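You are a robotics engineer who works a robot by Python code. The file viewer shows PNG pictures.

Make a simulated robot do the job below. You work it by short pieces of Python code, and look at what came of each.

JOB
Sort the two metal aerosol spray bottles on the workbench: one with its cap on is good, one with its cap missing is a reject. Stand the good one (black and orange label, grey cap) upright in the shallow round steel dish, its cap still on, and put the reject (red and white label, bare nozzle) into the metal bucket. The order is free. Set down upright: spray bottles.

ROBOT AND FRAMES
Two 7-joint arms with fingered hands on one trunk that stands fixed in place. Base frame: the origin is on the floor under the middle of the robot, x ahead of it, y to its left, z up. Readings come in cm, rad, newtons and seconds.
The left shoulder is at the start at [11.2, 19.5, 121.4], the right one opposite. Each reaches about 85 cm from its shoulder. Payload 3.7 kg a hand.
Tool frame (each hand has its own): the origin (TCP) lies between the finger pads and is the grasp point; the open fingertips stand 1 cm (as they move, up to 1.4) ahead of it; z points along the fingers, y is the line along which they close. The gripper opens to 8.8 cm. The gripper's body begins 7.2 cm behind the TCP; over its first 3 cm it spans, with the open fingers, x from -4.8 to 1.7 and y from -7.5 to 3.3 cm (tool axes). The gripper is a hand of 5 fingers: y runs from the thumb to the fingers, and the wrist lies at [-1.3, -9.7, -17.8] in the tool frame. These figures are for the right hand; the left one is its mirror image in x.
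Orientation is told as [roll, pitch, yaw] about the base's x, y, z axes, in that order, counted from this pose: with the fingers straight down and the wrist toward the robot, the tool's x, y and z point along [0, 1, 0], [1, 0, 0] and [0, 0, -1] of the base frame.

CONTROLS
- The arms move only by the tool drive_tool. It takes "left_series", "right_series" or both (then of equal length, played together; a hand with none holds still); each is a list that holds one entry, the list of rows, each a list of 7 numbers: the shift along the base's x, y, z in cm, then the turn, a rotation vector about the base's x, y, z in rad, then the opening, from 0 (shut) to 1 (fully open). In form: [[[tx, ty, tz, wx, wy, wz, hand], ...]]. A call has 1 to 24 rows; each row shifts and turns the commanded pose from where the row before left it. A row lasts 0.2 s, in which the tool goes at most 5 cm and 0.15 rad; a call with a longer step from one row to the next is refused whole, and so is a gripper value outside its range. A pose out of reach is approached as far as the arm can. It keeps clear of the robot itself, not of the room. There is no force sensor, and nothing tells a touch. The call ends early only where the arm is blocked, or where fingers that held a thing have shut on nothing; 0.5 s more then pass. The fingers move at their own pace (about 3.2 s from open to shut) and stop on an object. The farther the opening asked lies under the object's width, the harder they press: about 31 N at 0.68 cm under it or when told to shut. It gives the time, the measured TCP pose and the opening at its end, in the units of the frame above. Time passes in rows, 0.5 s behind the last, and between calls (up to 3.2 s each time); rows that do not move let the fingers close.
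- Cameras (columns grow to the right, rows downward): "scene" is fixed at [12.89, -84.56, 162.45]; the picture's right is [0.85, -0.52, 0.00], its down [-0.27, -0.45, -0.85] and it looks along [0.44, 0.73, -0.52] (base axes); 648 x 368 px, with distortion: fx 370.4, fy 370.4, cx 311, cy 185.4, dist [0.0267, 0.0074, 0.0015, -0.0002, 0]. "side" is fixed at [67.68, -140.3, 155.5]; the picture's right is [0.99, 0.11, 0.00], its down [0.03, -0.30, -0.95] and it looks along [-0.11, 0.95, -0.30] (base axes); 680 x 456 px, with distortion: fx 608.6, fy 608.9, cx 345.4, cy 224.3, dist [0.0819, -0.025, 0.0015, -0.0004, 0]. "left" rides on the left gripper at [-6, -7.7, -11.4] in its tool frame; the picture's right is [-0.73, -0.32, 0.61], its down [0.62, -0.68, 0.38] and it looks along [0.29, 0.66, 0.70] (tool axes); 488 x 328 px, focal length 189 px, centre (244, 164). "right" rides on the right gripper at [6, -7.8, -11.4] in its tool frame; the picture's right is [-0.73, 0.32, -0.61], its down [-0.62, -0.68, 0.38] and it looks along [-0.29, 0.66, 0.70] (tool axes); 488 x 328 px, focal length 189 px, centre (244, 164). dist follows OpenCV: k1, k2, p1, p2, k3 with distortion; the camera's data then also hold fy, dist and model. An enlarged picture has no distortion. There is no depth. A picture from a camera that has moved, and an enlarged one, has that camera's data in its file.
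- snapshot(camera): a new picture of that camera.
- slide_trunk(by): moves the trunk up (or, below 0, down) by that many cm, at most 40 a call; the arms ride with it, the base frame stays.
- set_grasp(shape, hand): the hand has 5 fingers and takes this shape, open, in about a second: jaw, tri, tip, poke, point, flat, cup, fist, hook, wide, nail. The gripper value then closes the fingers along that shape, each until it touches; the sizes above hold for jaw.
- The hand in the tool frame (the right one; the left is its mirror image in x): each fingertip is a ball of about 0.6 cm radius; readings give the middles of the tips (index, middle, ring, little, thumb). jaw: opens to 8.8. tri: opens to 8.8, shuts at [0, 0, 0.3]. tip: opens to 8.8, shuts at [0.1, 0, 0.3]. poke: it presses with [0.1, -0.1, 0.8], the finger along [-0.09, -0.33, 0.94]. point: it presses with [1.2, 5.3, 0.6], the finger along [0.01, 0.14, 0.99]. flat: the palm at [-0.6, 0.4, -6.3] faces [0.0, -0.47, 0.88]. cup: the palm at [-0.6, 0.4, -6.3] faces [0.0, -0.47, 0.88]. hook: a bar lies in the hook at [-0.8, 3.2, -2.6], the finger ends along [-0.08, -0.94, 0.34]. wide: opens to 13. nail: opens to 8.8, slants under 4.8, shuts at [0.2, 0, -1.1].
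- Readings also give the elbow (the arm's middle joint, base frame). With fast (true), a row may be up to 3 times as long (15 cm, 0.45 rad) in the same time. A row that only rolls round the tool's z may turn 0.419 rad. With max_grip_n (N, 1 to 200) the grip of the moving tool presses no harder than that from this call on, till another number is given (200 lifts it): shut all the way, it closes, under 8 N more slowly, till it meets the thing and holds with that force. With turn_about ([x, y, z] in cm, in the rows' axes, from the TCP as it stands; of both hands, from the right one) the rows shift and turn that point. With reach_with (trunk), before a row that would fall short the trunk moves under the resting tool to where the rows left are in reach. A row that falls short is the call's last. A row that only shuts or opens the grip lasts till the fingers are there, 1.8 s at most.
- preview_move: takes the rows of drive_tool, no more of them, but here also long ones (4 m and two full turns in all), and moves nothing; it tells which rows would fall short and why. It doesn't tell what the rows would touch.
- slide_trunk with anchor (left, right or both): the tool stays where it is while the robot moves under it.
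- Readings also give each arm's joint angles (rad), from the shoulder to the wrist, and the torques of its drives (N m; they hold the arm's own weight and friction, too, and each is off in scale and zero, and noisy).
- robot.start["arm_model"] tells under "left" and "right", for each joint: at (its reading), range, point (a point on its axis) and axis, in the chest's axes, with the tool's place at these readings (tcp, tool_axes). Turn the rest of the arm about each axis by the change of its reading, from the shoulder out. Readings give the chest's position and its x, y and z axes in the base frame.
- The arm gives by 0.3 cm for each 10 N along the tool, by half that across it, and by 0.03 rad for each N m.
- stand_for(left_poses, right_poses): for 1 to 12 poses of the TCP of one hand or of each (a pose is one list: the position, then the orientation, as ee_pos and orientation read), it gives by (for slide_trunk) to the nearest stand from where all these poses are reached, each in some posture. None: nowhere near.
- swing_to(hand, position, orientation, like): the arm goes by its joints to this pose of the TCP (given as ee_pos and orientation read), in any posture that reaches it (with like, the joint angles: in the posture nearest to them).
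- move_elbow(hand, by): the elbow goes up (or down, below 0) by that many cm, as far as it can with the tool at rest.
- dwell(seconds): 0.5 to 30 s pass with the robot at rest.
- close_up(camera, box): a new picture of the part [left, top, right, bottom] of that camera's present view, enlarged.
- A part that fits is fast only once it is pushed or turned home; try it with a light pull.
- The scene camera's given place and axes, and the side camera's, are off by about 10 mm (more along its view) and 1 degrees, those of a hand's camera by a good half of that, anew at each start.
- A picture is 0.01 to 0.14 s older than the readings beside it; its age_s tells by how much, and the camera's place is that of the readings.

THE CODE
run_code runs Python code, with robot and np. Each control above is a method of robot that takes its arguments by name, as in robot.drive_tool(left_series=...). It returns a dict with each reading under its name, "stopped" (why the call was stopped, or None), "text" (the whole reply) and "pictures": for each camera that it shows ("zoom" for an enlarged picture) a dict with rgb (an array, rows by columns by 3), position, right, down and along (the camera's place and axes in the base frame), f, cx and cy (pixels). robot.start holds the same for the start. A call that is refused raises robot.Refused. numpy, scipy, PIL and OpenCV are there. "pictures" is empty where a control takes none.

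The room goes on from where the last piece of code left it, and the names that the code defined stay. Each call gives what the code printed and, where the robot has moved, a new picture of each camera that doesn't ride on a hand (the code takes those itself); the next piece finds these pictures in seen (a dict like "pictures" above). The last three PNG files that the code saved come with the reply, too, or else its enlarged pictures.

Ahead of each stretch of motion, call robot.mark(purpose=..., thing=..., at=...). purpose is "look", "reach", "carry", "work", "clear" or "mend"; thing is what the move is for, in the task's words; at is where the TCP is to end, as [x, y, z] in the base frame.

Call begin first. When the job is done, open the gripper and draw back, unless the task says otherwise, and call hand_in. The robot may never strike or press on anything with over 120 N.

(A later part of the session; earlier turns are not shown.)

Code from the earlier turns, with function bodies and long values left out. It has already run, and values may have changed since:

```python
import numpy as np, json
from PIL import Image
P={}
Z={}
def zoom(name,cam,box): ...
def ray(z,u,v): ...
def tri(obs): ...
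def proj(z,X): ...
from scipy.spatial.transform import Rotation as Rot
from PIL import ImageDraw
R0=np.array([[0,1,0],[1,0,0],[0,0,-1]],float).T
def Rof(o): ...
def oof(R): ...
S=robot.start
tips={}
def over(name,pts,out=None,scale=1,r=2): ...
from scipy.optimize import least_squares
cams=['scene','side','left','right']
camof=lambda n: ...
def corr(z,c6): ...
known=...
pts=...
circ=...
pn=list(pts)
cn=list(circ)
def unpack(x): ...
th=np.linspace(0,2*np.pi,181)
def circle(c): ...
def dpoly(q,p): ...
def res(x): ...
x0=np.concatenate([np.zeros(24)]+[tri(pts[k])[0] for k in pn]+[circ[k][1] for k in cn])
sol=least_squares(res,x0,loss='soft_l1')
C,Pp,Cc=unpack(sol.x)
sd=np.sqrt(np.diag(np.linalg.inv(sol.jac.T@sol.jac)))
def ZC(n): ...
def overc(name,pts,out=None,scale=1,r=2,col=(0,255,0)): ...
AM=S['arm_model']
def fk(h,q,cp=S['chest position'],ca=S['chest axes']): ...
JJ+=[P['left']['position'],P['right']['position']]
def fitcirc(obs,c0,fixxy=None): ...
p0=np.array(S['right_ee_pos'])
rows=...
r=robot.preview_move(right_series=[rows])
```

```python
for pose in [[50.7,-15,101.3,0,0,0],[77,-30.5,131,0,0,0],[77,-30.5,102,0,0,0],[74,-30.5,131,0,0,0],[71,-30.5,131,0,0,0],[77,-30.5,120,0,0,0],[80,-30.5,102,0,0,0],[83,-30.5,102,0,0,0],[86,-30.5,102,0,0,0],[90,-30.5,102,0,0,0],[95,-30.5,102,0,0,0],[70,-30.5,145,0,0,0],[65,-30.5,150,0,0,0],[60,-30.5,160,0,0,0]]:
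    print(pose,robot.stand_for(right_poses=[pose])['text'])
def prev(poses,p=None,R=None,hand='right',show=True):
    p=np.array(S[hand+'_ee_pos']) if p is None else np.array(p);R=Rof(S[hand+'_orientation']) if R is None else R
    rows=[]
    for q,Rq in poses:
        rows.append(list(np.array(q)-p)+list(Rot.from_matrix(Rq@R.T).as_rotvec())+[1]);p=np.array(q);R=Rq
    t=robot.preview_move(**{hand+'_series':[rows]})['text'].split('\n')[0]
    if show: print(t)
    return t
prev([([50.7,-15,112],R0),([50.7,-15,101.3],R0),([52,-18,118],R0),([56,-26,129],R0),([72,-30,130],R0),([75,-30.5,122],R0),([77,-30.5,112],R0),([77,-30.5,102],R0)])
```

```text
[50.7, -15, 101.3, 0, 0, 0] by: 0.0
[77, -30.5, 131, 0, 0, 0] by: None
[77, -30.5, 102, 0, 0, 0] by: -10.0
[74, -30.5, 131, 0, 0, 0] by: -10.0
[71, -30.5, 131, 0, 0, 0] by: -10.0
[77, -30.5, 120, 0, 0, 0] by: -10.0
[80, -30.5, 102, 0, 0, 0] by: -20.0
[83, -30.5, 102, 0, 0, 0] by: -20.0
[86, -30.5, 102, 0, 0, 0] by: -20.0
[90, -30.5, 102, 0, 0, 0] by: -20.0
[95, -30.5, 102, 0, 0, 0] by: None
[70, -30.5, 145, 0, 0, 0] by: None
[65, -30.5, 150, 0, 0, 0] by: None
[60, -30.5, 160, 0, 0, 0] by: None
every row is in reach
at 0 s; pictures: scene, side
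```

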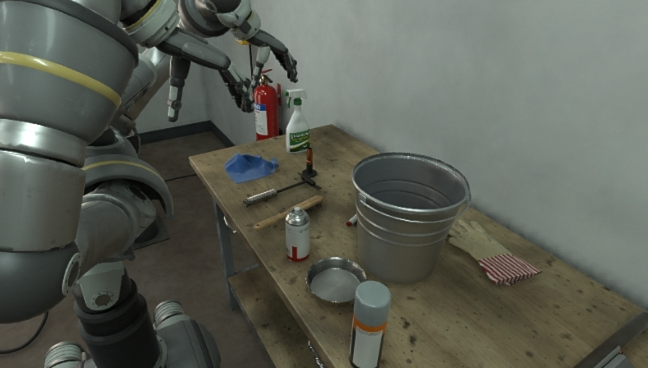

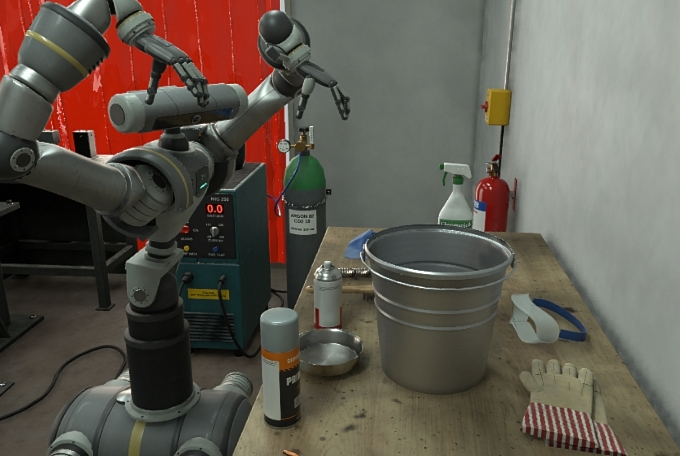

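```python
def ring(c,a,r,n=24):
    a=a/np.linalg.norm(a);u=np.cross(a,[0.3,0.2,1]);u/=np.linalg.norm(u);v=np.cross(a,u);t=np.linspace(0,2*np.pi,n,endpoint=False)
    return c+r*(np.outer(np.cos(t),u)+np.outer(np.sin(t),v))
def sph(c,r,n=60):
    i=np.arange(n)+.5;ph=np.arccos(1-2*i/n);t=np.pi*(1+5**.5)*i
    return np.array(c)+r*np.stack([np.cos(t)*np.sin(ph),np.sin(t)*np.sin(ph),np.cos(ph)],1)
def body(h,q,st=S):
    p,R,J,A=fk(h,q,st['chest position'],st['chest axes']);w=J[5];f=(J[4]-w);f/=np.linalg.norm(f);ha=(J[6]-w);ha/=np.linalg.norm(ha)
    m=np.array([1 if h=='right' else -1,1,1])
    B={}
    B['fore']=np.vstack([ring(w+f*s,f,r) for s,r in [(2,3.9),(4,4.1),(6,4.2),(7.3,6.2),(8.3,6.8),(11,6.4),(14,6),(17.5,4.6),(20,4.2),(24,4.6),(28,4.6)]])
    B['wrist']=np.vstack([sph(w,3.9)]+[ring(w+ha*s,ha,r) for s,r in [(3.5,3.3),(6,3.5),(7.5,3.6),(8.7,3)]])
    B['cam']=np.vstack([sph(p+R@(m*np.array(c)),1.7,30) for c in ([6.3,-8.5,-12.2],[6.8,-9.4,-13.3])])
    B['fing']=np.vstack([sph(p+R@(m*np.array(c)),.9,20) for c in ([.5,4.9,.2],[-.9,5,.3],[-2.3,5,0],[-3.6,4.8,-1.6],[0,-5,.1],[-.9,5.4,-3.5],[-3.9,3,-4.5])])
    return B
allb=np.vstack([np.vstack(list(body(h,S[h+'_joint angles']).values())) for h in('left','right')])
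for n in('hl_side','hr_side','h_scene'): overc(n,allb,scale=1.5,r=1)
def ik(h,p,R,sw,q0,st=S):
    lo,hi=np.array(AM[h]['range']).T
    def r(q):
        pp,RR,J,A=fk(h,q,st['chest position'],st['chest axes'])
        return np.concatenate([pp-p,30*Rot.from_matrix(RR@R.T).as_rotvec(),[10*((swiv(J)-sw+np.pi)%(2*np.pi)-np.pi)]])
    s=least_squares(r,np.clip(q0,lo+1e-3,hi-1e-3),bounds=(lo,hi));return s.x,np.abs(s.fun).max()
def swiv(J):
    a=J[5]-J[1];a/=np.linalg.norm(a);up=np.array([0,0,1.])-a*a[2];up/=np.linalg.norm(up);rt=np.cross(a,up);e=J[3]-J[1]
    return np.arctan2(e@rt,e@up)
BC=np.array([73.95,-30.24])
def dbucket(X):
    r=np.linalg.norm(X[:,:2]-BC,axis=1);q=np.stack([r,X[:,2]],1)
    a=np.array([10.2,90]);b=np.array([13.2,115.3]);t=np.clip((q-a)@(b-a)/((b-a)@(b-a)),0,1)
    return np.minimum(np.linalg.norm(q-a-t[:,None]*(b-a),axis=1)-.15,np.linalg.norm(q-[13.45,115.5],axis=1)-.55).min()
q0=np.array(S['right_joint angles']);print('swivel now',np.degrees(swiv(fk('right',q0)[2])))
for tcp in ([50.7,-15,101.3],[76,-30.5,102.2],[77,-30.5,102.2]):
    q=np.array([0.5,1.5,-0.5,1.5,-1.2,1.2,-1.5])
    for sw in (110,90,70,50,30,10):
        q,e=ik('right',np.array(tcp),R0,np.radians(sw),q);B=body('right',q)
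        print(tcp,sw,q.round(2),round(e,2),fk('right',q)[2][3].round(0),{k:round(dbucket(v),1) for k,v in B.items()})
```

```text
swivel now 133.77646949992797
[50.7, -15, 101.3] 110 [ 1.2   0.91 -1.    2.36 -2.38  1.67 -1.95] 0.0 [ 31. -44. 110.] {'fore': np.float64(14.7), 'wrist': np.float64(14.6), 'cam': np.float64(22.9), 'fing': np.float64(9.0)}
[50.7, -15, 101.3] 90 [ 1.72  0.99 -1.59  2.36 -2.28  1.43 -1.72] 0.0 [ 32. -46. 120.] {'fore': np.float64(14.7), 'wrist': np.float64(14.6), 'cam': np.float64(22.9), 'fing': np.float64(9.0)}
[50.7, -15, 101.3] 70 [ 2.23  0.9  -2.16  2.36 -2.23  1.17 -1.51] 0.0 [ 32. -44. 130.] {'fore': np.float64(15.3), 'wrist': np.float64(14.6), 'cam': np.float64(22.9), 'fing': np.float64(9.0)}
[50.7, -15, 101.3] 50 [ 2.54  0.68 -2.55  2.36 -2.24  0.91 -1.27] 0.0 [ 32. -39. 138.] {'fore': np.float64(16.5), 'wrist': np.float64(14.6), 'cam': np.float64(22.9), 'fing': np.float64(9.0)}
[50.7, -15, 101.3] 30 [ 2.57  0.58 -2.57  2.34 -2.21  0.89 -1.21] 2.69 [ 33. -36. 140.] {'fore': np.float64(16.9), 'wrist': np.float64(15.0), 'cam': np.float64(23.4), 'fing': np.float64(9.4)}
[50.7, -15, 101.3] 10 [ 2.59  0.5  -2.57  2.33 -2.17  0.88 -1.16] 5.55 [ 34. -34. 141.] {'fore': np.float64(17.5), 'wrist': np.float64(15.7), 'cam': np.float64(24.2), 'fing': np.float64(10.1)}
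[76, -30.5, 102.2] 110 [ 1.5   0.74 -1.1   1.18 -2.11  1.15 -2.75] 0.0 [ 37. -40. 115.] {'fore': np.float64(-0.3), 'wrist': np.float64(2.9), 'cam': np.float64(1.5), 'fing': np.float64(3.0)}
[76, -30.5, 102.2] 90 [ 1.75  0.78 -1.56  1.18 -1.87  0.96 -2.65] 0.0 [ 37. -41. 121.] {'fore': np.float64(-0.0), 'wrist': np.float64(2.9), 'cam': np.float64(1.5), 'fing': np.float64(3.0)}
[76, -30.5, 102.2] 70 [ 2.01  0.74 -2.03  1.18 -1.61  0.77 -2.61] 0.0 [ 37. -40. 126.] {'fore': np.float64(1.1), 'wrist': np.float64(2.9), 'cam': np.float64(1.5), 'fing': np.float64(3.0)}
[76, -30.5, 102.2] 50 [ 2.19  0.63 -2.45  1.18 -1.3   0.57 -2.65] 0.0 [ 38. -37. 130.] {'fore': np.float64(1.8), 'wrist': np.float64(2.9), 'cam': np.float64(1.5), 'fing': np.float64(3.0)}
[76, -30.5, 102.2] 30 [ 2.22  0.56 -2.57  1.15 -1.14  0.52 -2.72] 2.29 [ 38. -36. 131.] {'fore': np.float64(2.1), 'wrist': np.float64(3.3), 'cam': np.float64(1.8), 'fing': np.float64(2.6)}
[76, -30.5, 102.2] 10 [ 2.2   0.54 -2.57  1.1  -1.08  0.53 -2.76] 5.63 [ 39. -35. 131.] {'fore': np.float64(2.4), 'wrist': np.float64(4.0), 'cam': np.float64(2.1), 'fing': np.float64(2.1)}
[77, -30.5, 102.2] 110 [ 1.52  0.71 -1.11  1.11 -2.1   1.13 -2.78] 0.0 [ 38. -39. 116.] {'fore': np.float64(-0.1), 'wrist': np.float64(3.7), 'cam': np.float64(2.2), 'fing': np.float64(2.1)}
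[77, -30.5, 102.2] 90 [ 1.75  0.75 -1.56  1.11 -1.85  0.96 -2.69] 0.0 [ 38. -40. 121.] {'fore': np.float64(0.2), 'wrist': np.float64(3.7), 'cam': np.float64(2.2), 'fing': np.float64(2.1)}
[77, -30.5, 102.2] 70 [ 1.99  0.71 -2.02  1.11 -1.58  0.77 -2.65] 0.0 [ 38. -39. 126.] {'fore': np.float64(1.1), 'wrist': np.float64(3.7), 'cam': np.float64(2.2), 'fing': np.float64(2.1)}
[77, -30.5, 102.2] 50 [ 2.16  0.6  -2.43  1.11 -1.25  0.58 -2.7 ] 0.0 [ 38. -37. 130.] {'fore': np.float64(2.1), 'wrist': np.float64(3.7), 'cam': np.float64(2.2), 'fing': np.float64(2.1)}
[77, -30.5, 102.2] 30 [ 2.2   0.53 -2.57  1.08 -1.06  0.52 -2.78] 2.12 [ 39. -35. 131.] {'fore': np.float64(2.2), 'wrist': np.float64(4.1), 'cam': np.float64(2.4), 'fing': np.float64(1.8)}
[77, -30.5, 102.2] 10 [ 2.17  0.51 -2.57  1.03 -1.01  0.54 -2.83] 5.47 [ 40. -34. 130.] {'fore': np.float64(1.6), 'wrist': np.float64(4.7), 'cam': np.float64(2.7), 'fing': np.float64(1.2)}
at 0 s; pictures: hl_side_o.png, hr_side_o.png, h_scene_o.png
```

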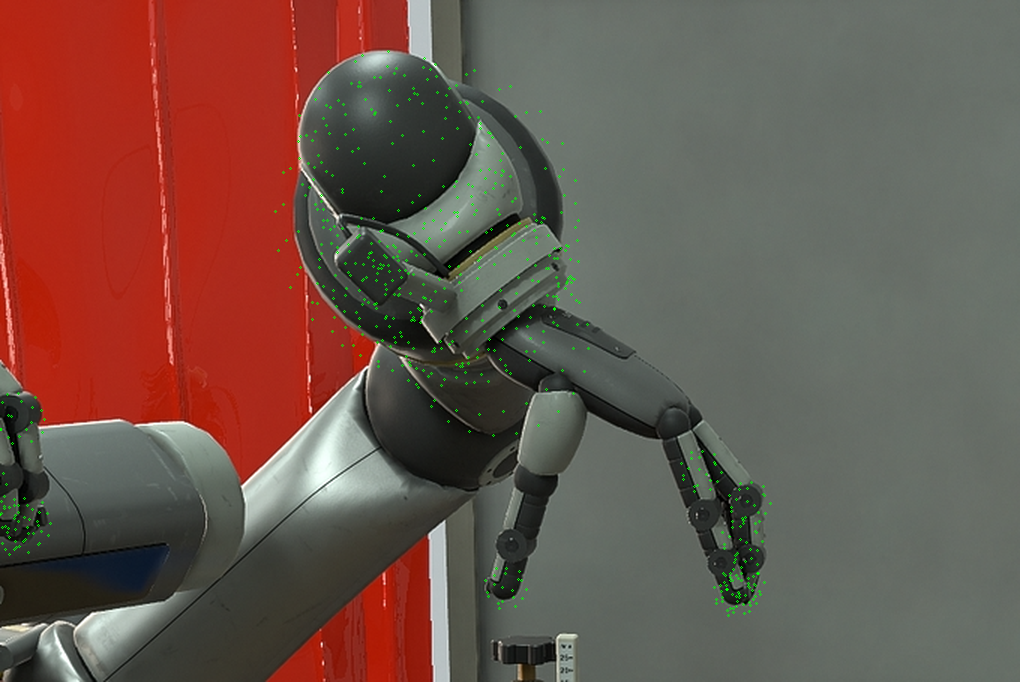

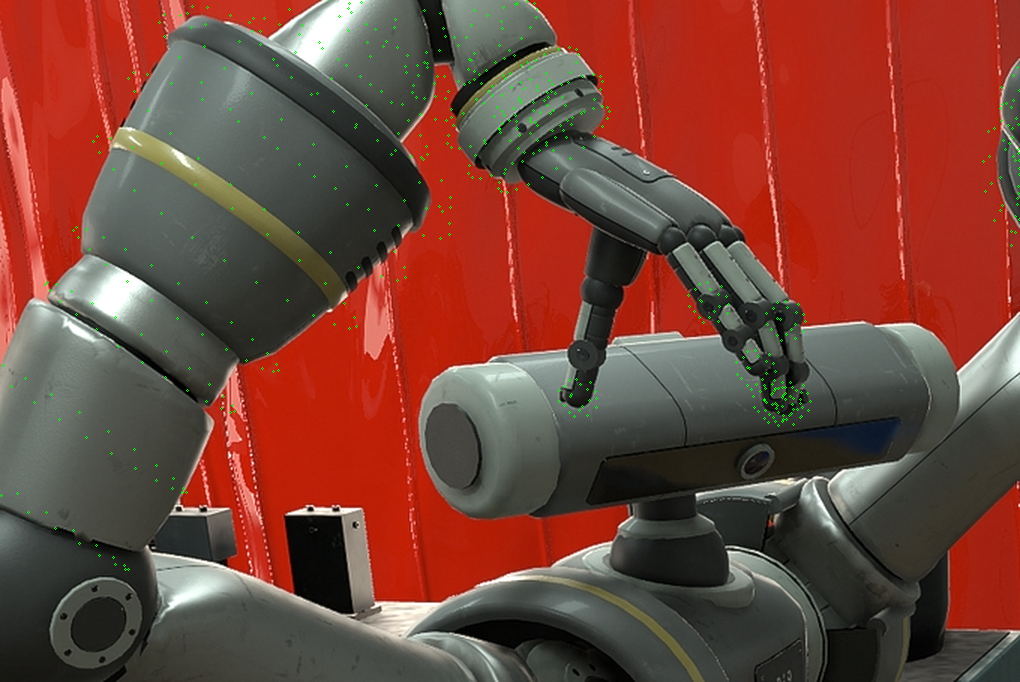

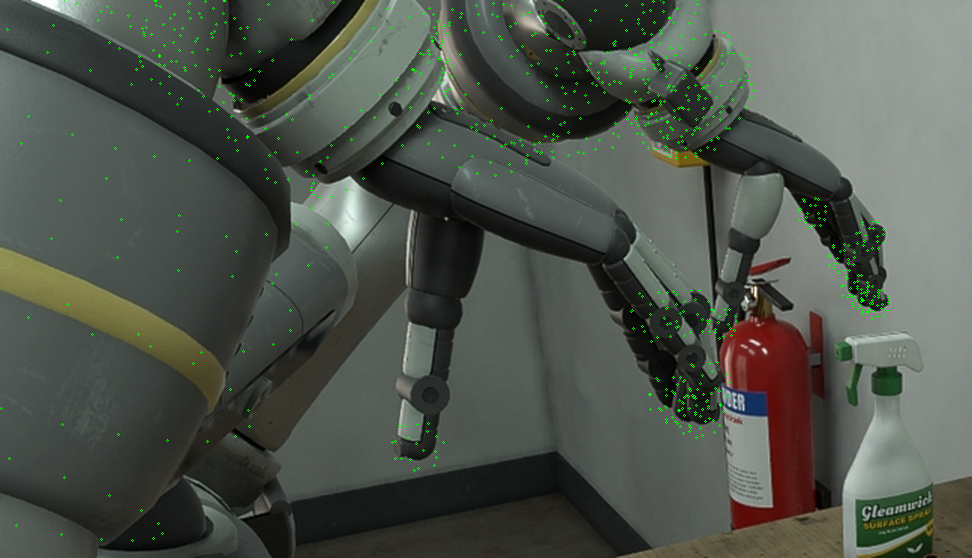

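```python
from scipy.interpolate import BSpline
from scipy.spatial.transform import Slerp
cmd={'p':np.array([26.5,-34.08,143.06]),'R':R0.copy(),'g':1.0}
def curve(ctrl,n=400):
    ctrl=np.array(ctrl,float);k=min(3,len(ctrl)-1);m=len(ctrl)
    t=np.concatenate([np.zeros(k),np.linspace(0,1,m-k+1),np.ones(k)])
    c=BSpline(t,ctrl,k)(np.linspace(0,1,n));s=np.concatenate([[0],np.cumsum(np.linalg.norm(np.diff(c,axis=0),axis=1))])
    return c,s/max(s[-1],1e-9)
def prof(n,a=.25,b=.35):
    t=(np.arange(n*50)+.5)/(n*50);v=np.sin(np.pi/2*np.clip(t/a,0,1))*np.sin(np.pi/2*np.clip((1-t)/b,0,1));s=np.cumsum(v);return (s/s[-1])[49::50]
def plan(ctrl,n,R1=None,g=None,rwin=(0,1),a=.25,b=.35,start=None):
    st=start or (cmd['p'],cmd['R'],cmd['g'])
    c,s=curve([st[0]]+list(ctrl));u=prof(n,a,b);R1=st[1] if R1 is None else R1;g=st[2] if g is None else g
    sl=Slerp([0,1],Rot.from_matrix([st[1],R1]));w=np.clip((u-rwin[0])/(rwin[1]-rwin[0]),0,1)
    return [(np.array([np.interp(ui,s,c[:,j]) for j in range(3)]),sl(wi).as_matrix(),g) for ui,wi in zip(u,w)]
def torows(tr):
    p,R=cmd['p'],cmd['R'];rows=[]
    for q,Rq,g in tr:
        rows.append([float(x) for x in list(q-p)+list(Rot.from_matrix(Rq@R.T).as_rotvec())+[g]]);p,R=q,Rq
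    return rows
def check(tr):
    rows=torows(tr);a=np.array(rows)
    t=robot.preview_move(right_series=[rows])['text'].split('\n')[0]
    print('max step',np.linalg.norm(a[:,:3],axis=1).max().round(2),np.linalg.norm(a[:,3:6],axis=1).max().round(3),t);return t.startswith('every')
def show(r):
    print({k:r[k] for k in r if k.startswith('right') or k in('stopped','time_s','chest position')})
    print('swivel',np.degrees(swiv(fk('right',r['right_joint angles'],r['chest position'],r['chest axes'])[2])).round(0),'cmd',cmd['p'],oof(cmd['R']))
def go(tr,**kw):
    global last
    last=robot.drive_tool(right_series=[torows(tr)],**kw)
    cmd['p'],cmd['R'],cmd['g']=tr[-1]
    if last['stopped']: print('STOPPED',last['text'])
    show(last);return last
tr=plan([[42,-22,130],[50.7,-15.2,119],[50.7,-15.2,110]],17)
if check(tr):
    robot.mark(purpose='reach',thing='reject spray bottle (red and white label, bare nozzle)',at=[50.7,-15.2,101.6])
    go(tr);print(last['pictures'].keys())
    p=robot.snapshot(camera='right')['pictures']['right'];Z['w1_right']=p
    overc('w1_right',np.vstack([circle(Cc['rseam'])[::10],circle(Cc['rbase'])[::10],Pp['noz'],circle(Cc['dishrim'])[::6],circle(Cc['bbase'])[::6]]),scale=2,r=1)
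```

```text
max step 3.49 0.0 every row is in reach
{'stopped': None, 'time_s': 3.9, 'right_ee_pos': [50.69, -15.02, 109.83], 'right_orientation': [0.001, 0.001, 0.0], 'right_finger_gap': 8.78, 'right_shape': 'jaw', 'right_fingertips': [[0.5, 4.88, 0.16], [-0.96, 4.97, 0.28], [-2.25, 4.94, -0.02], [-3.65, 4.8, -1.59], [-0.02, -5.05, 0.11]], 'right_joint angles': [-0.428, 2.365, 0.738, 2.337, -1.881, 0.983, -1.573], 'right_joint torques': [10.56, 4.08, 5.98, -3.13, -0.4, -0.01, 0.05], 'right_elbow': [28.03, -41.52, 140.06], "right joints allow a turn about the tool's z of": [1.222, -0.873], 'chest position': [9.21, 0.05, 121.7]}
swivel 57.0 cmd [ 50.7 -15.2 110. ] [0. 0. 0.]
dict_keys([])
at 4 s; pictures: scene, side, w1_right_o.png
```

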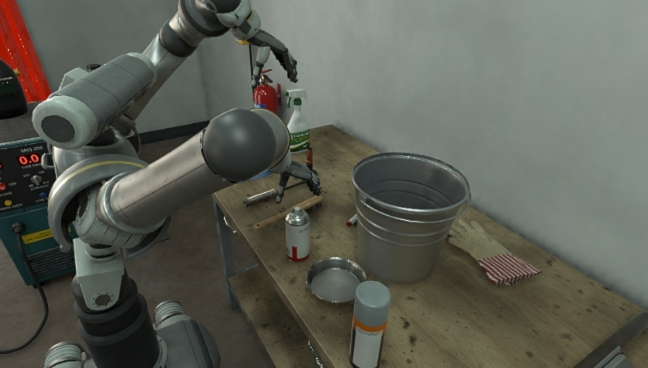

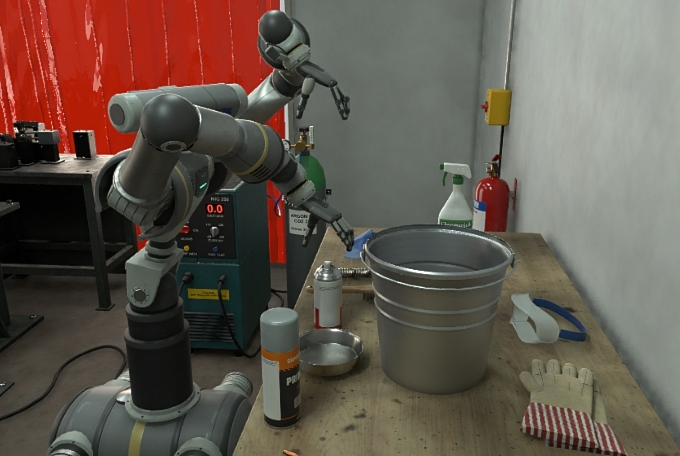

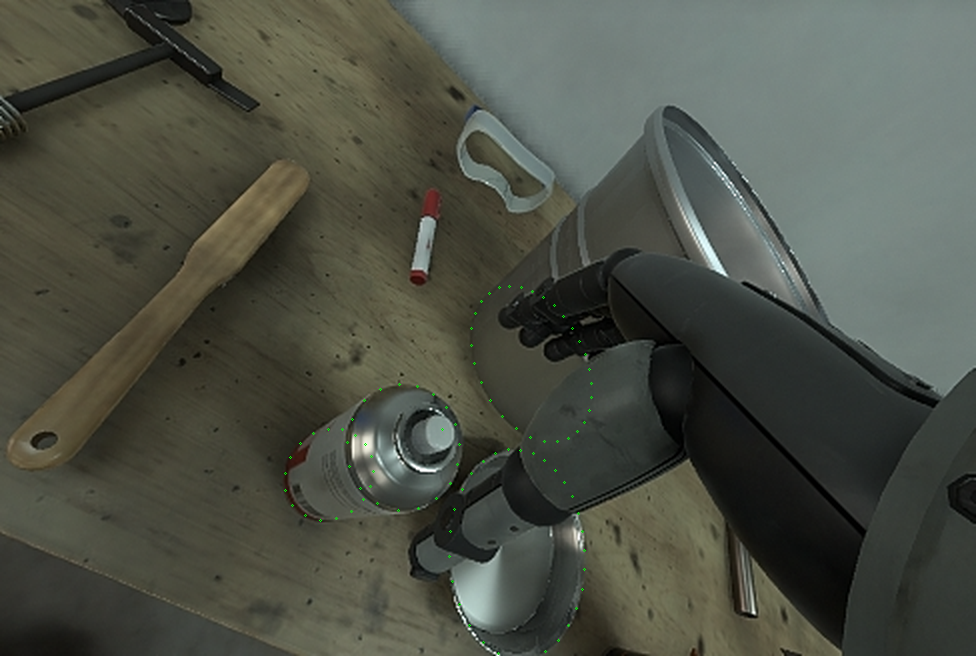

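```python
print(fk('right',last['right_joint angles'])[0])
cmd['p']=np.array([50.7,-15.08,109.88])
tr=plan([[50.75,-15.2,101.5]],7,a=.3,b=.5)
tr+=[(tr[-1][0],tr[-1][1],0.58)]*2
if check(tr):
    go(tr)
    zoom('w2_right','right',[140,110,380,310]);zoom('w2_side','side',[260,235,400,335]);zoom('w2_scene','scene',[235,185,375,270])
```

```text
[ 50.657 -15.06  109.902]
max step 1.69 0.0 every row is in reach
{'stopped': None, 'time_s': 7.3, 'right_ee_pos': [50.77, -15.26, 101.78], 'right_orientation': [0.001, 0.001, 0.0], 'right_finger_gap': 5.22, 'right_shape': 'jaw', 'right_fingertips': [[0.59, 3.74, 0.29], [-0.92, 3.7, 0.31], [-2.29, 3.11, 0.01], [-3.51, 3.2, -0.96], [0.03, -3.33, 0.28]], 'right_joint angles': [-0.705, 2.351, 0.737, 2.354, -2.217, 1.016, -1.395], 'right_joint torques': [11.47, 2.9, 6.13, -1.54, -0.49, 0.06, 0.06], 'right_elbow': [32.19, -41.68, 134.78], "right joints allow a turn about the tool's z of": [1.222, -0.698], 'chest position': [9.16, 0.07, 121.87]}
swivel 59.0 cmd [ 50.75 -15.2  101.5 ] [0. 0. 0.]
w2_right (328, 488, 3) 310.3 217.8 88.6
w2_side (455, 680, 3) 2782.8 410.0 -48.7
w2_scene (372, 648, 3) 1625.5 350.0 1.7
at 7 s; pictures: scene, side, w2_right.png, w2_side.png, w2_scene.png
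```

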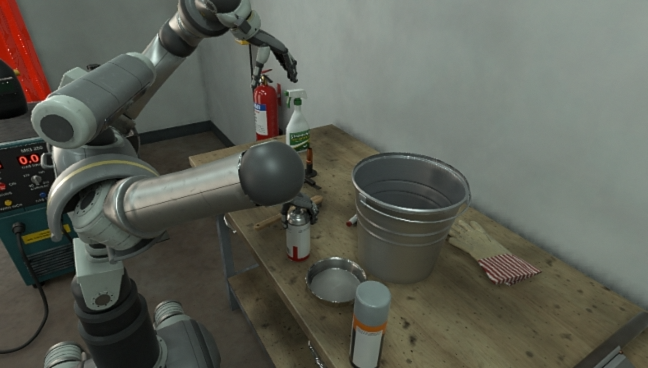

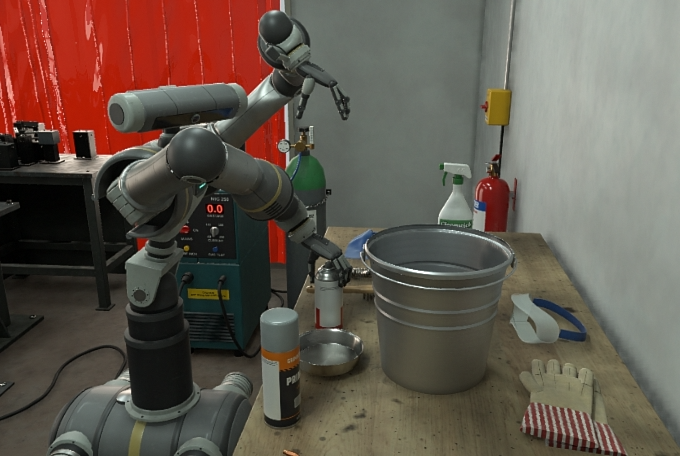

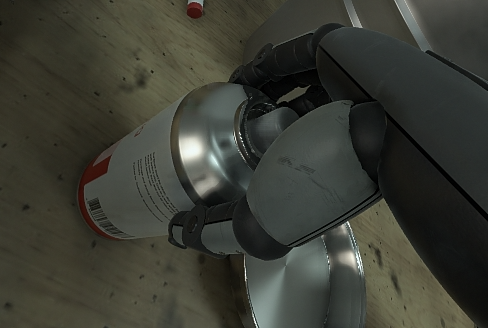

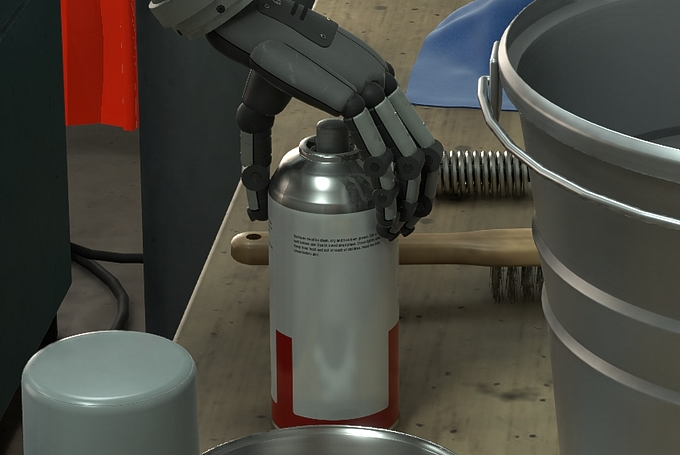

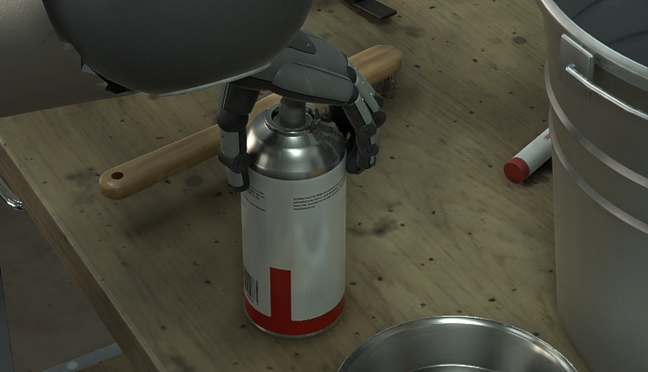

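```python
grasp_r=last
canT=np.vstack([ring(np.array([-.2,.2,z]),np.array([0,0,1.]),3.25) for z in np.linspace(-1,11.7,8)])
fingT=np.vstack([sph(c,1.0,20) for c in last['right_fingertips']+[[-.9,4.6,-3.5],[.5,4.2,-3.3]]])
trA=plan([[50.75,-15.2,110],[51.5,-20,123],[55,-26,131.5],[67,-29.5,131.5],[74.5,-30.4,129.5],[76,-30.5,120],[76.7,-30.5,112]],24,a=.2,b=.25)
for p,R,g in trA: print(p.round(1),round(dbucket(p+canT@R.T),1),round(dbucket(p+fingT@R.T),1))
check(trA)
check(trA[1::2]+[(np.array([76.9,-30.5,z]),R0,.58) for z in (109,106,104,102.4)])
```

```text
[ 50.8 -15.2 102. ] 12.1 10.1
[ 50.8 -15.3 103.6] 11.9 9.9
[ 50.8 -15.4 106.1] 11.5 9.5
[ 50.9 -15.9 109.1] 10.9 8.4
[ 51.  -16.6 112.3] 9.4 7.4
[ 51.2 -17.5 115.5] 8.6 6.7
[ 51.5 -18.7 118.7] 7.7 6.9
[ 52.  -20.1 121.7] 6.7 7.7
[ 52.7 -21.6 124.6] 5.5 9.1
[ 53.7 -23.3 127.3] 3.9 10.8
[ 55.6 -25.  129.5] 2.6 12.4
[ 58.3 -26.5 130.8] 3.1 13.5
[ 61.4 -27.7 131.3] 3.6 14.3
[ 64.6 -28.7 131.3] 3.7 14.0
[ 67.8 -29.4 131. ] 5.1 14.1
[ 71.  -29.9 130. ] 7.4 14.4
[ 73.4 -30.3 127.7] 9.3 13.9
[ 74.8 -30.4 124.7] 8.4 11.0
[ 75.6 -30.5 121.5] 7.2 8.3
[ 76.  -30.5 118.4] 6.4 6.5
[ 76.3 -30.5 115.7] 5.8 5.3
[ 76.5 -30.5 113.7] 5.4 4.9
[ 76.7 -30.5 112.4] 5.1 4.6
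[ 76.7 -30.5 112. ] 5.0 4.5
max step 3.36 0.0 every row is in reach
max step 6.72 0.0 every row is in reach
at 7 s; pictures: scene, side
```

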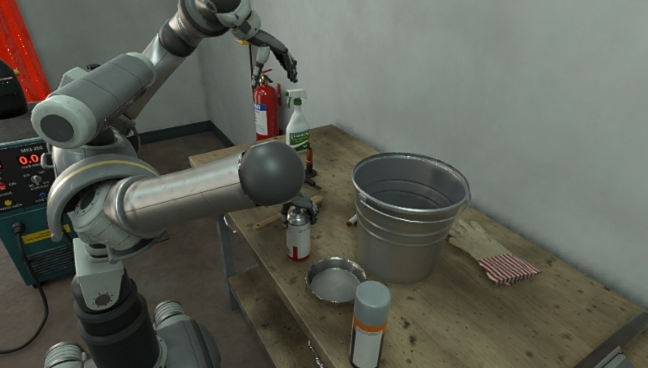

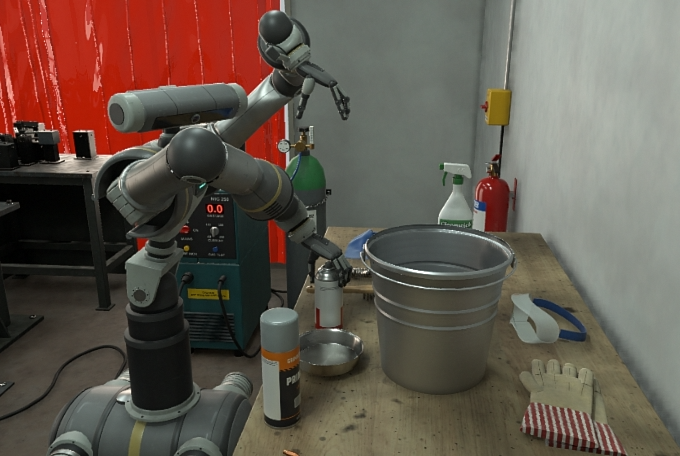

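```python
robot.mark(purpose='carry',thing='reject spray bottle into the metal bucket',at=[76.9,-30.5,102.5])
go(plan([[50.75,-15.3,107.5]],5,a=.5,b=.3))
zoom('w3_right','right',[140,110,380,310]);zoom('w3_side','side',[260,220,400,320]);zoom('w3_scene','scene',[235,170,375,255])
```

```text
{'stopped': None, 'time_s': 8.8, 'right_ee_pos': [50.74, -15.44, 107.67], 'right_orientation': [0.001, 0.001, 0.0], 'right_finger_gap': 5.76, 'right_shape': 'jaw', 'right_fingertips': [[0.59, 3.75, 0.24], [-0.92, 3.7, 0.31], [-2.29, 3.11, 0.01], [-3.42, 3.02, -0.95], [-0.03, -3.61, 0.28]], 'right_joint angles': [-0.529, 2.33, 0.763, 2.353, -1.988, 1.014, -1.532], 'right_joint torques': [12.3, 3.72, 7.26, -2.83, -0.6, 0.06, 0.08], 'right_elbow': [29.14, -42.47, 138.24], "right joints allow a turn about the tool's z of": [1.396, -0.873], 'chest position': [9.19, 0.07, 121.86]}
swivel 59.0 cmd [ 50.75 -15.3  107.5 ] [0. 0. 0.]
w3_right (328, 488, 3) 310.3 217.8 88.6
w3_side (455, 680, 3) 2780.5 409.9 19.5
w3_scene (372, 648, 3) 1623.9 350.1 67.4
at 9 s; pictures: scene, side, w3_right.png, w3_side.png, w3_scene.png
```

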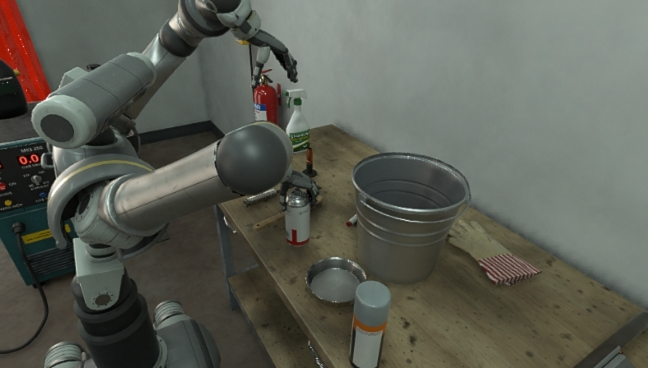

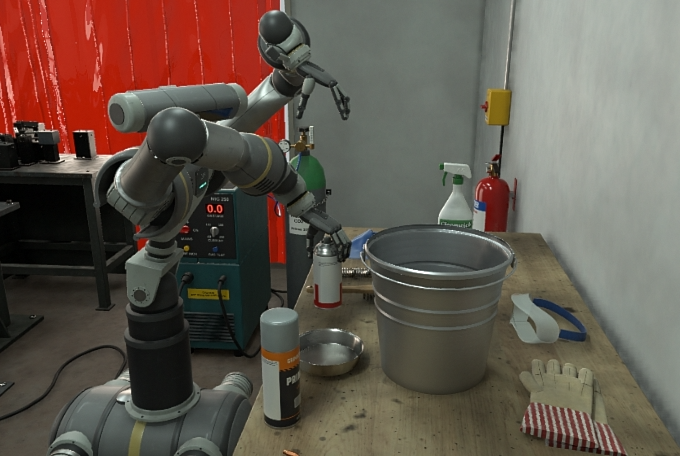

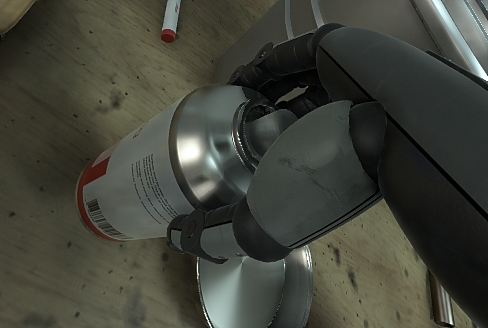

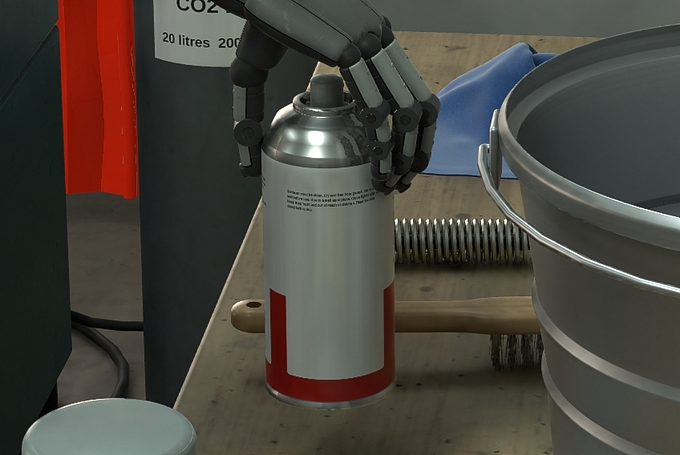

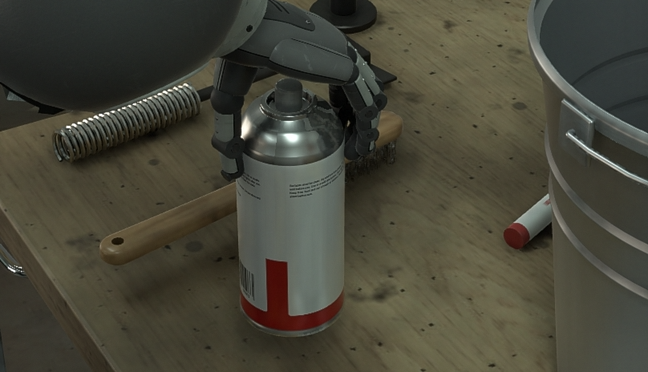

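```python
trA=plan([[50.8,-15.6,113],[51.3,-20,124],[54.5,-26,132],[67,-29.5,131.5],[74.5,-30.4,129.5],[76,-30.5,120],[76.8,-30.5,110]],24,a=.15,b=.25)
print(min(dbucket(p+canT@R.T) for p,R,g in trA))
if check(trA):
    go(trA)
    Z['w4_right']=robot.snapshot(camera='right')['pictures']['right']
    overc('w4_right',np.vstack([circle(Cc['bucketrim'])[::3],circle([73.94,-30.23,91,10.07])[::3]]),scale=2,r=1)
    zoom('w4_side','side',[290,140,530,300]);zoom('w4_scene','scene',[280,90,500,230])
```

```text
3.1769108033718165
max step 3.15 0.0 every row is in reach
STOPPED time_s: 10.2
left_ee_pos: [48.99, -8.91, 137.44]
left_orientation: [0.001, -0.001, 0.0]
left_finger_gap: 8.75
left_shape: jaw
left_fingertips: [[-0.51, 4.96, 0.15], [0.94, 5.0, 0.3], [2.31, 5.02, -0.05], [3.67, 4.92, -1.65], [0.01, -4.99, 0.1]]
left_joint angles: [2.461, 0.119, -1.312, 1.461, -1.564, 1.836, -1.794]
left_joint torques: [11.22, 3.8, 5.46, -3.33, -0.29, 0.04, -0.04]
left_elbow: [36.55, 20.68, 143.4]
right_ee_pos: [51.01, -17.31, 116.73]
right_orientation: [0.001, 0.001, 0.0]
right_finger_gap: 4.84
right_shape: jaw
right_fingertips: [[0.51, 3.02, 0.3], [-0.96, 3.11, 0.24], [-2.25, 3.23, -0.04], [-3.57, 3.27, -0.99], [-0.04, -3.23, 0.21]]
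right_joint angles: [-0.319, 2.257, 0.826, 2.26, -1.648, 1.082, -1.841]
right_joint torques: [9.72, 4.88, 6.36, -3.8, -0.38, -0.01, 0.04]
right_elbow: [24.32, -43.79, 139.86]
right joints allow a turn about the tool's z of: [0.524, -0.698]
trunk travel left (down, up): [-23.4, 18.2]
chest position: [9.19, 0.08, 121.86]
chest axes: [[0.9784, 0.0, -0.2066], [0.0, 1.0, -0.0001], [0.2066, 0.0001, 0.9784]]
stopped in row 5 (right hand): the held thing left the tool; the commanded pose is now the measured one
{'stopped': 'stopped in row 5 (right hand): the held thing left the tool; the commanded pose is now the measured one', 'time_s': 10.2, 'right_ee_pos': [51.01, -17.31, 116.73], 'right_orientation': [0.001, 0.001, 0.0], 'right_finger_gap': 4.84, 'right_shape': 'jaw', 'right_fingertips': [[0.51, 3.02, 0.3], [-0.96, 3.11, 0.24], [-2.25, 3.23, -0.04], [-3.57, 3.27, -0.99], [-0.04, -3.23, 0.21]], 'right_joint angles': [-0.319, 2.257, 0.826, 2.26, -1.648, 1.082, -1.841], 'right_joint torques': [9.72, 4.88, 6.36, -3.8, -0.38, -0.01, 0.04], 'right_elbow': [24.32, -43.79, 139.86], "right joints allow a turn about the tool's z of": [0.524, -0.698], 'chest position': [9.19, 0.08, 121.86]}
swivel 64.0 cmd [ 76.8 -30.5 110. ] [0. 0. 0.]
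w4_side (455, 680, 3) 1734.2 157.6 240.0
w4_scene (372, 648, 3) 985.6 115.4 253.4
at 11 s; pictures: scene, side, w4_right_o.png, w4_side.png, w4_scene.png
```

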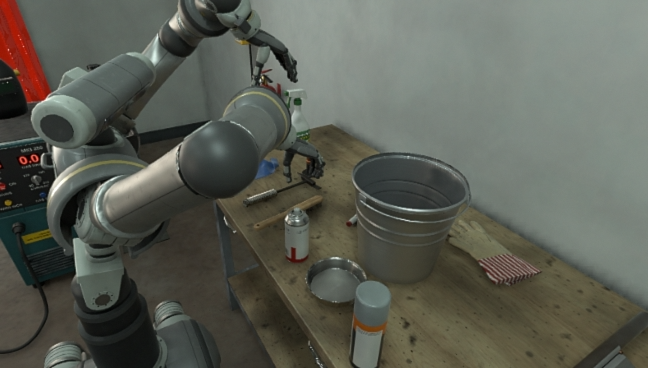

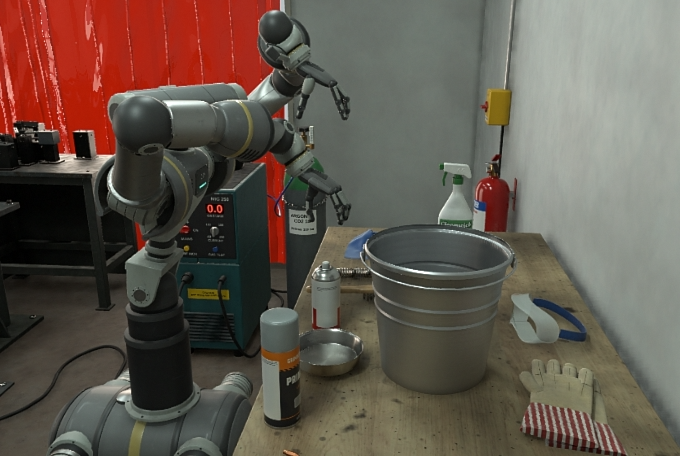

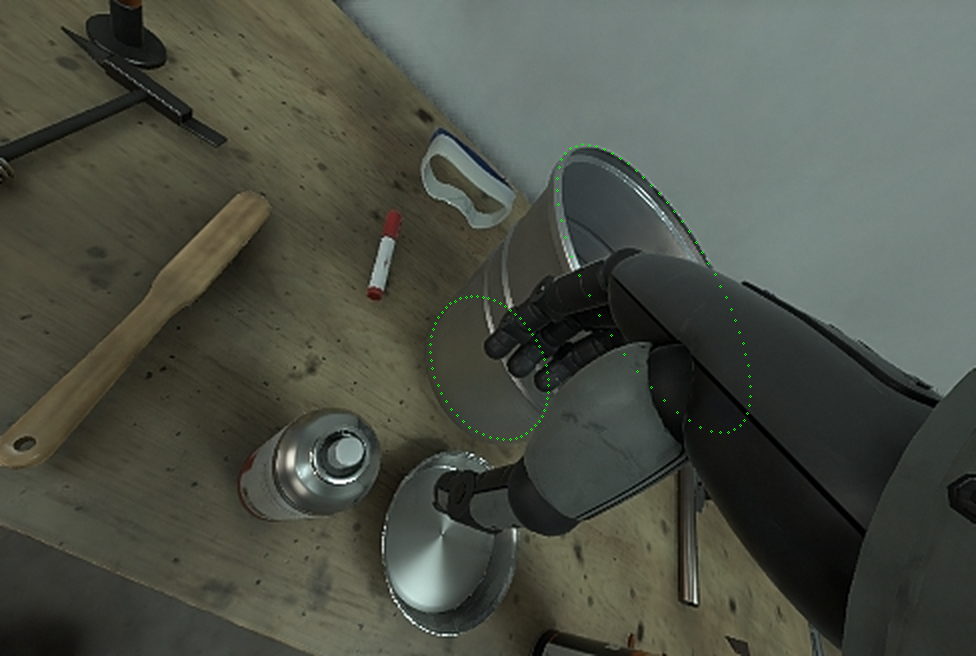

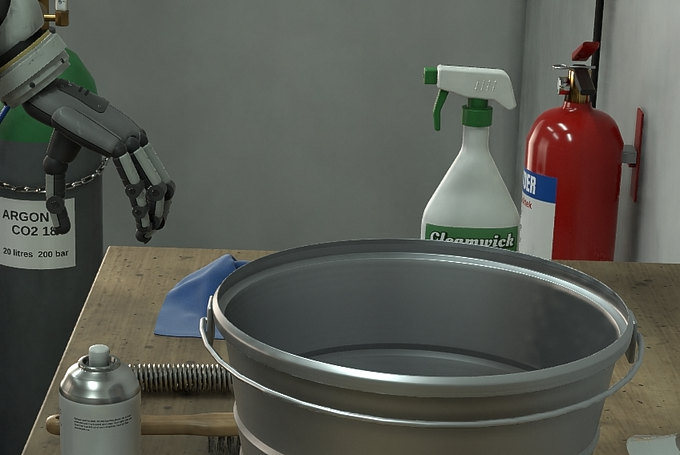

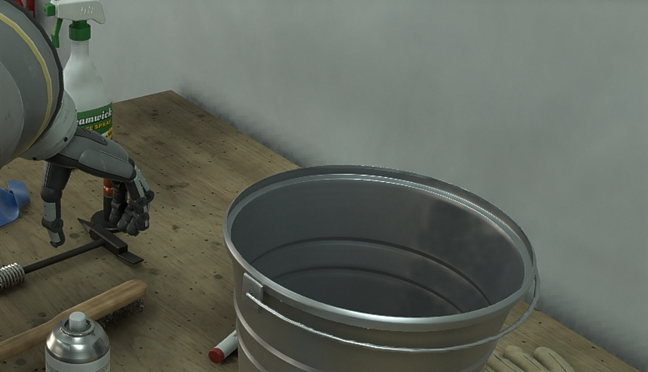

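```python
cmd['p']=np.array(last['right_ee_pos']);cmd['R']=R0.copy()
print(fk('right',last['right_joint angles'],last['chest position'],last['chest axes'])[0])
zoom('m_right','right',[90,190,220,277]);zoom('m_side','side',[270,255,390,335]);zoom('m_left','left',[332,193,414,248])
for n in('m_right','m_side','m_left'): overc(n,np.vstack([circle(Cc['rseam'])[::10],circle(Cc['rbase'])[::10],Pp['noz']]),r=1)
print(Z['m_right']['position'],Z['m_left']['position'],Z['r_left']['position'])
```

```text
[ 50.908 -17.236 116.773]
m_right (328, 488, 3) 710.4 578.1 -96.9
m_side (455, 680, 3) 3454.2 427.1 -172.0
m_left (328, 488, 3) 1126.2 -523.7 -172.2
[ 43.08 -11.41 128.01] [ 41.11 -15.01 148.82] [ 41.09 -15.01 148.85]
at 11 s; pictures: m_right_o.png, m_side_o.png, m_left_o.png
```

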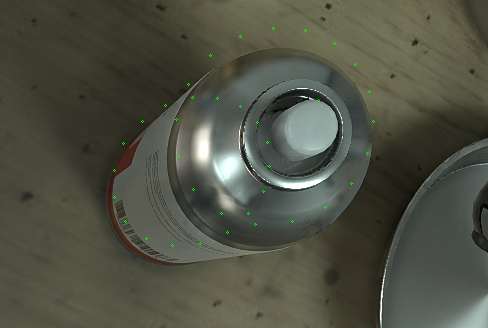

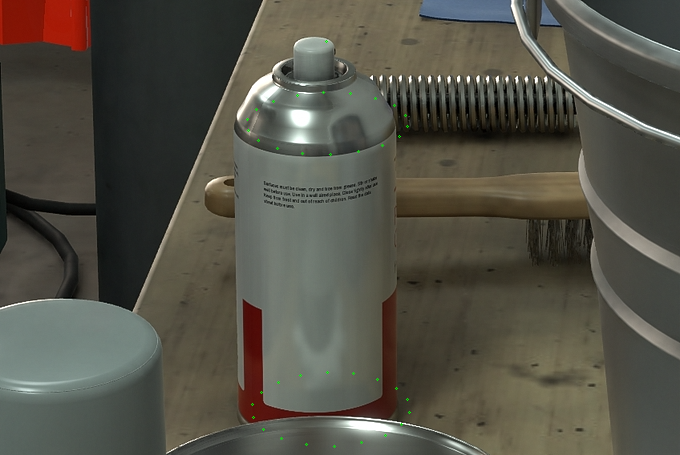

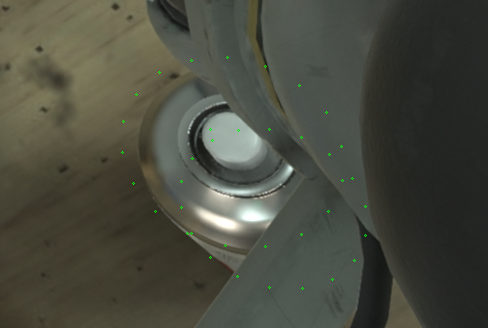

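```python
def tric(obs):
    A=np.zeros((3,3));b=np.zeros(3);rs=[ray(ZC(n),u,v) for n,u,v in obs]
    for o,d in rs:
        M=np.eye(3)-np.outer(d,d);A+=M;b+=M@o
    x=np.linalg.solve(A,b);return x.round(2),[round(float(np.linalg.norm(np.cross(x-o,d))),2) for o,d in rs]
print(tric([('m_right',312,128),('m_side',313,45),('m_left',232,136)]))
print(fitcirc([('m_side',u,v) for u,v in [(234,130),(267,151),(315,157),(367,150),(395,131)]]+[('m_right',u,v) for u,v in [(168,160),(195,88),(277,48),(345,72),(374,138),(345,217),(265,251),(195,225)]]+[('m_left',u,v) for u,v in [(138,145),(165,88),(170,215),(230,250)]],[50,-16,102.6,3.2]))
for n,tc,pp in(('w2_right',[50.77,-15.26,101.78],[(170,140),(180,103),(215,83),(178,180),(197,205)]),('w3_right',[50.74,-15.44,107.67],[(168,142),(178,105),(215,84),(176,182),(195,207)])):
    def r(c): return [dpoly(proj(ZC(n),circle(list(c)+[3.19])),np.array(p)) for p in pp]
    print(n,least_squares(r,np.array(tc)+[0,0,1]).x-tc)
# fingertip check in the hand camera
tt=np.array(last['right_ee_pos'])+np.array(last['right_fingertips'])@R0.T
zoom('m2_right','right',[180,150,350,264]);overc('m2_right',tt,scale=2,r=2)
```

```text
(array([ 50.15, -15.99, 106.01]), [0.16, 0.07, 0.1])
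(array([ 50.131, -16.032, 102.653,   3.244]), np.float64(4.04234547275901))
w2_right [-0.016 -0.399  0.711]
w3_right [-0.174 -0.312  0.791]
m2_right (328, 488, 3) 543.2 183.7 40.6
at 11 s; pictures: m2_right.png, m2_right_o.png
```

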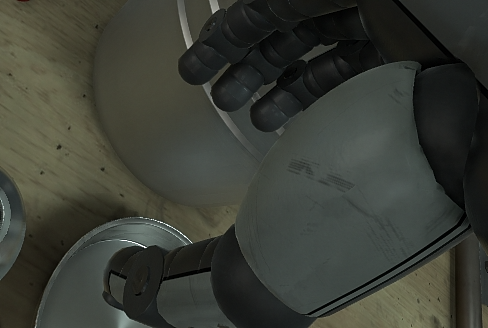

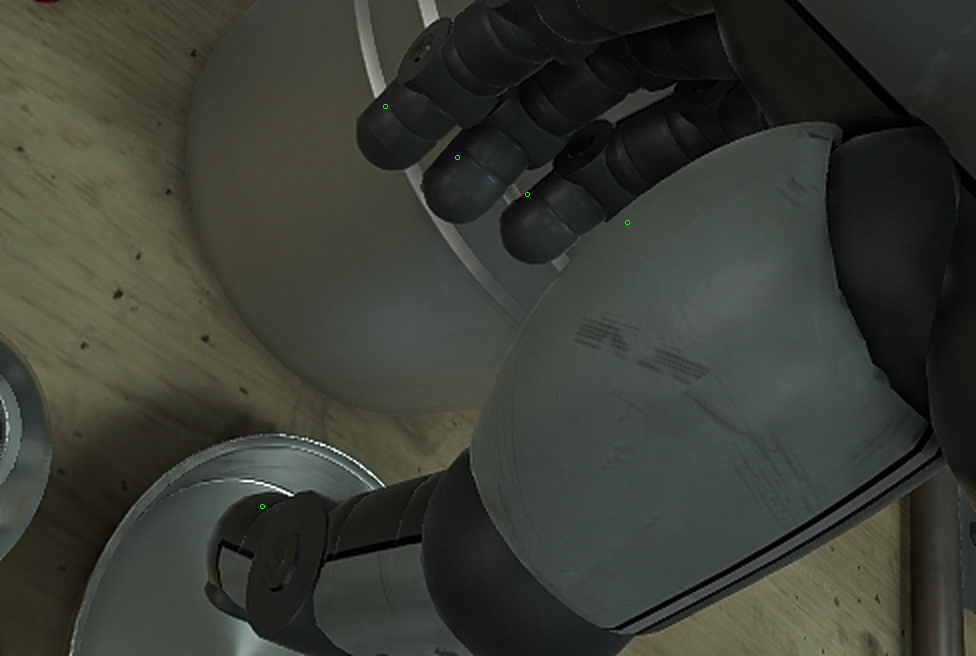

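```python
r=robot.snapshot(camera='right');print({k:v for k,v in r.items() if k!='pictures'})
zoom('n_side','side',[270,165,390,245]);zoom('n_scene','scene',[255,140,363,202]);zoom('n_left','left',[130,135,360,290])
for n in('n_side','n_scene'): overc(n,tt,scale=1.5,r=2);print(proj(ZC(n),tt).round(0)*1.5)
overc('n_left',tips['left'],scale=2,r=2);print(proj(ZC('n_left'),tips['left']).round(0)*2)
```

```text
{'stopped': None, 'text': 'taken', 'taken': ''}
n_side (455, 680, 3) 3451.9 426.8 336.9
n_scene (372, 648, 3) 2222.4 335.9 272.3
n_left (328, 488, 3) 400.4 241.9 61.4
[[609.  466.5]
 [606.  481.5]
 [604.5 486. ]
 [600.  465. ]
 [361.5 462. ]]
[[502.5 292.5]
 [534.  313.5]
 [562.5 324. ]
 [591.  315. ]
 [310.5 357. ]]
[[448.  90.]
 [408. 130.]
 [358. 160.]
 [268. 174.]
 [614. 542.]]
at 11 s; pictures: n_side_o.png, n_scene_o.png, n_left_o.png
```

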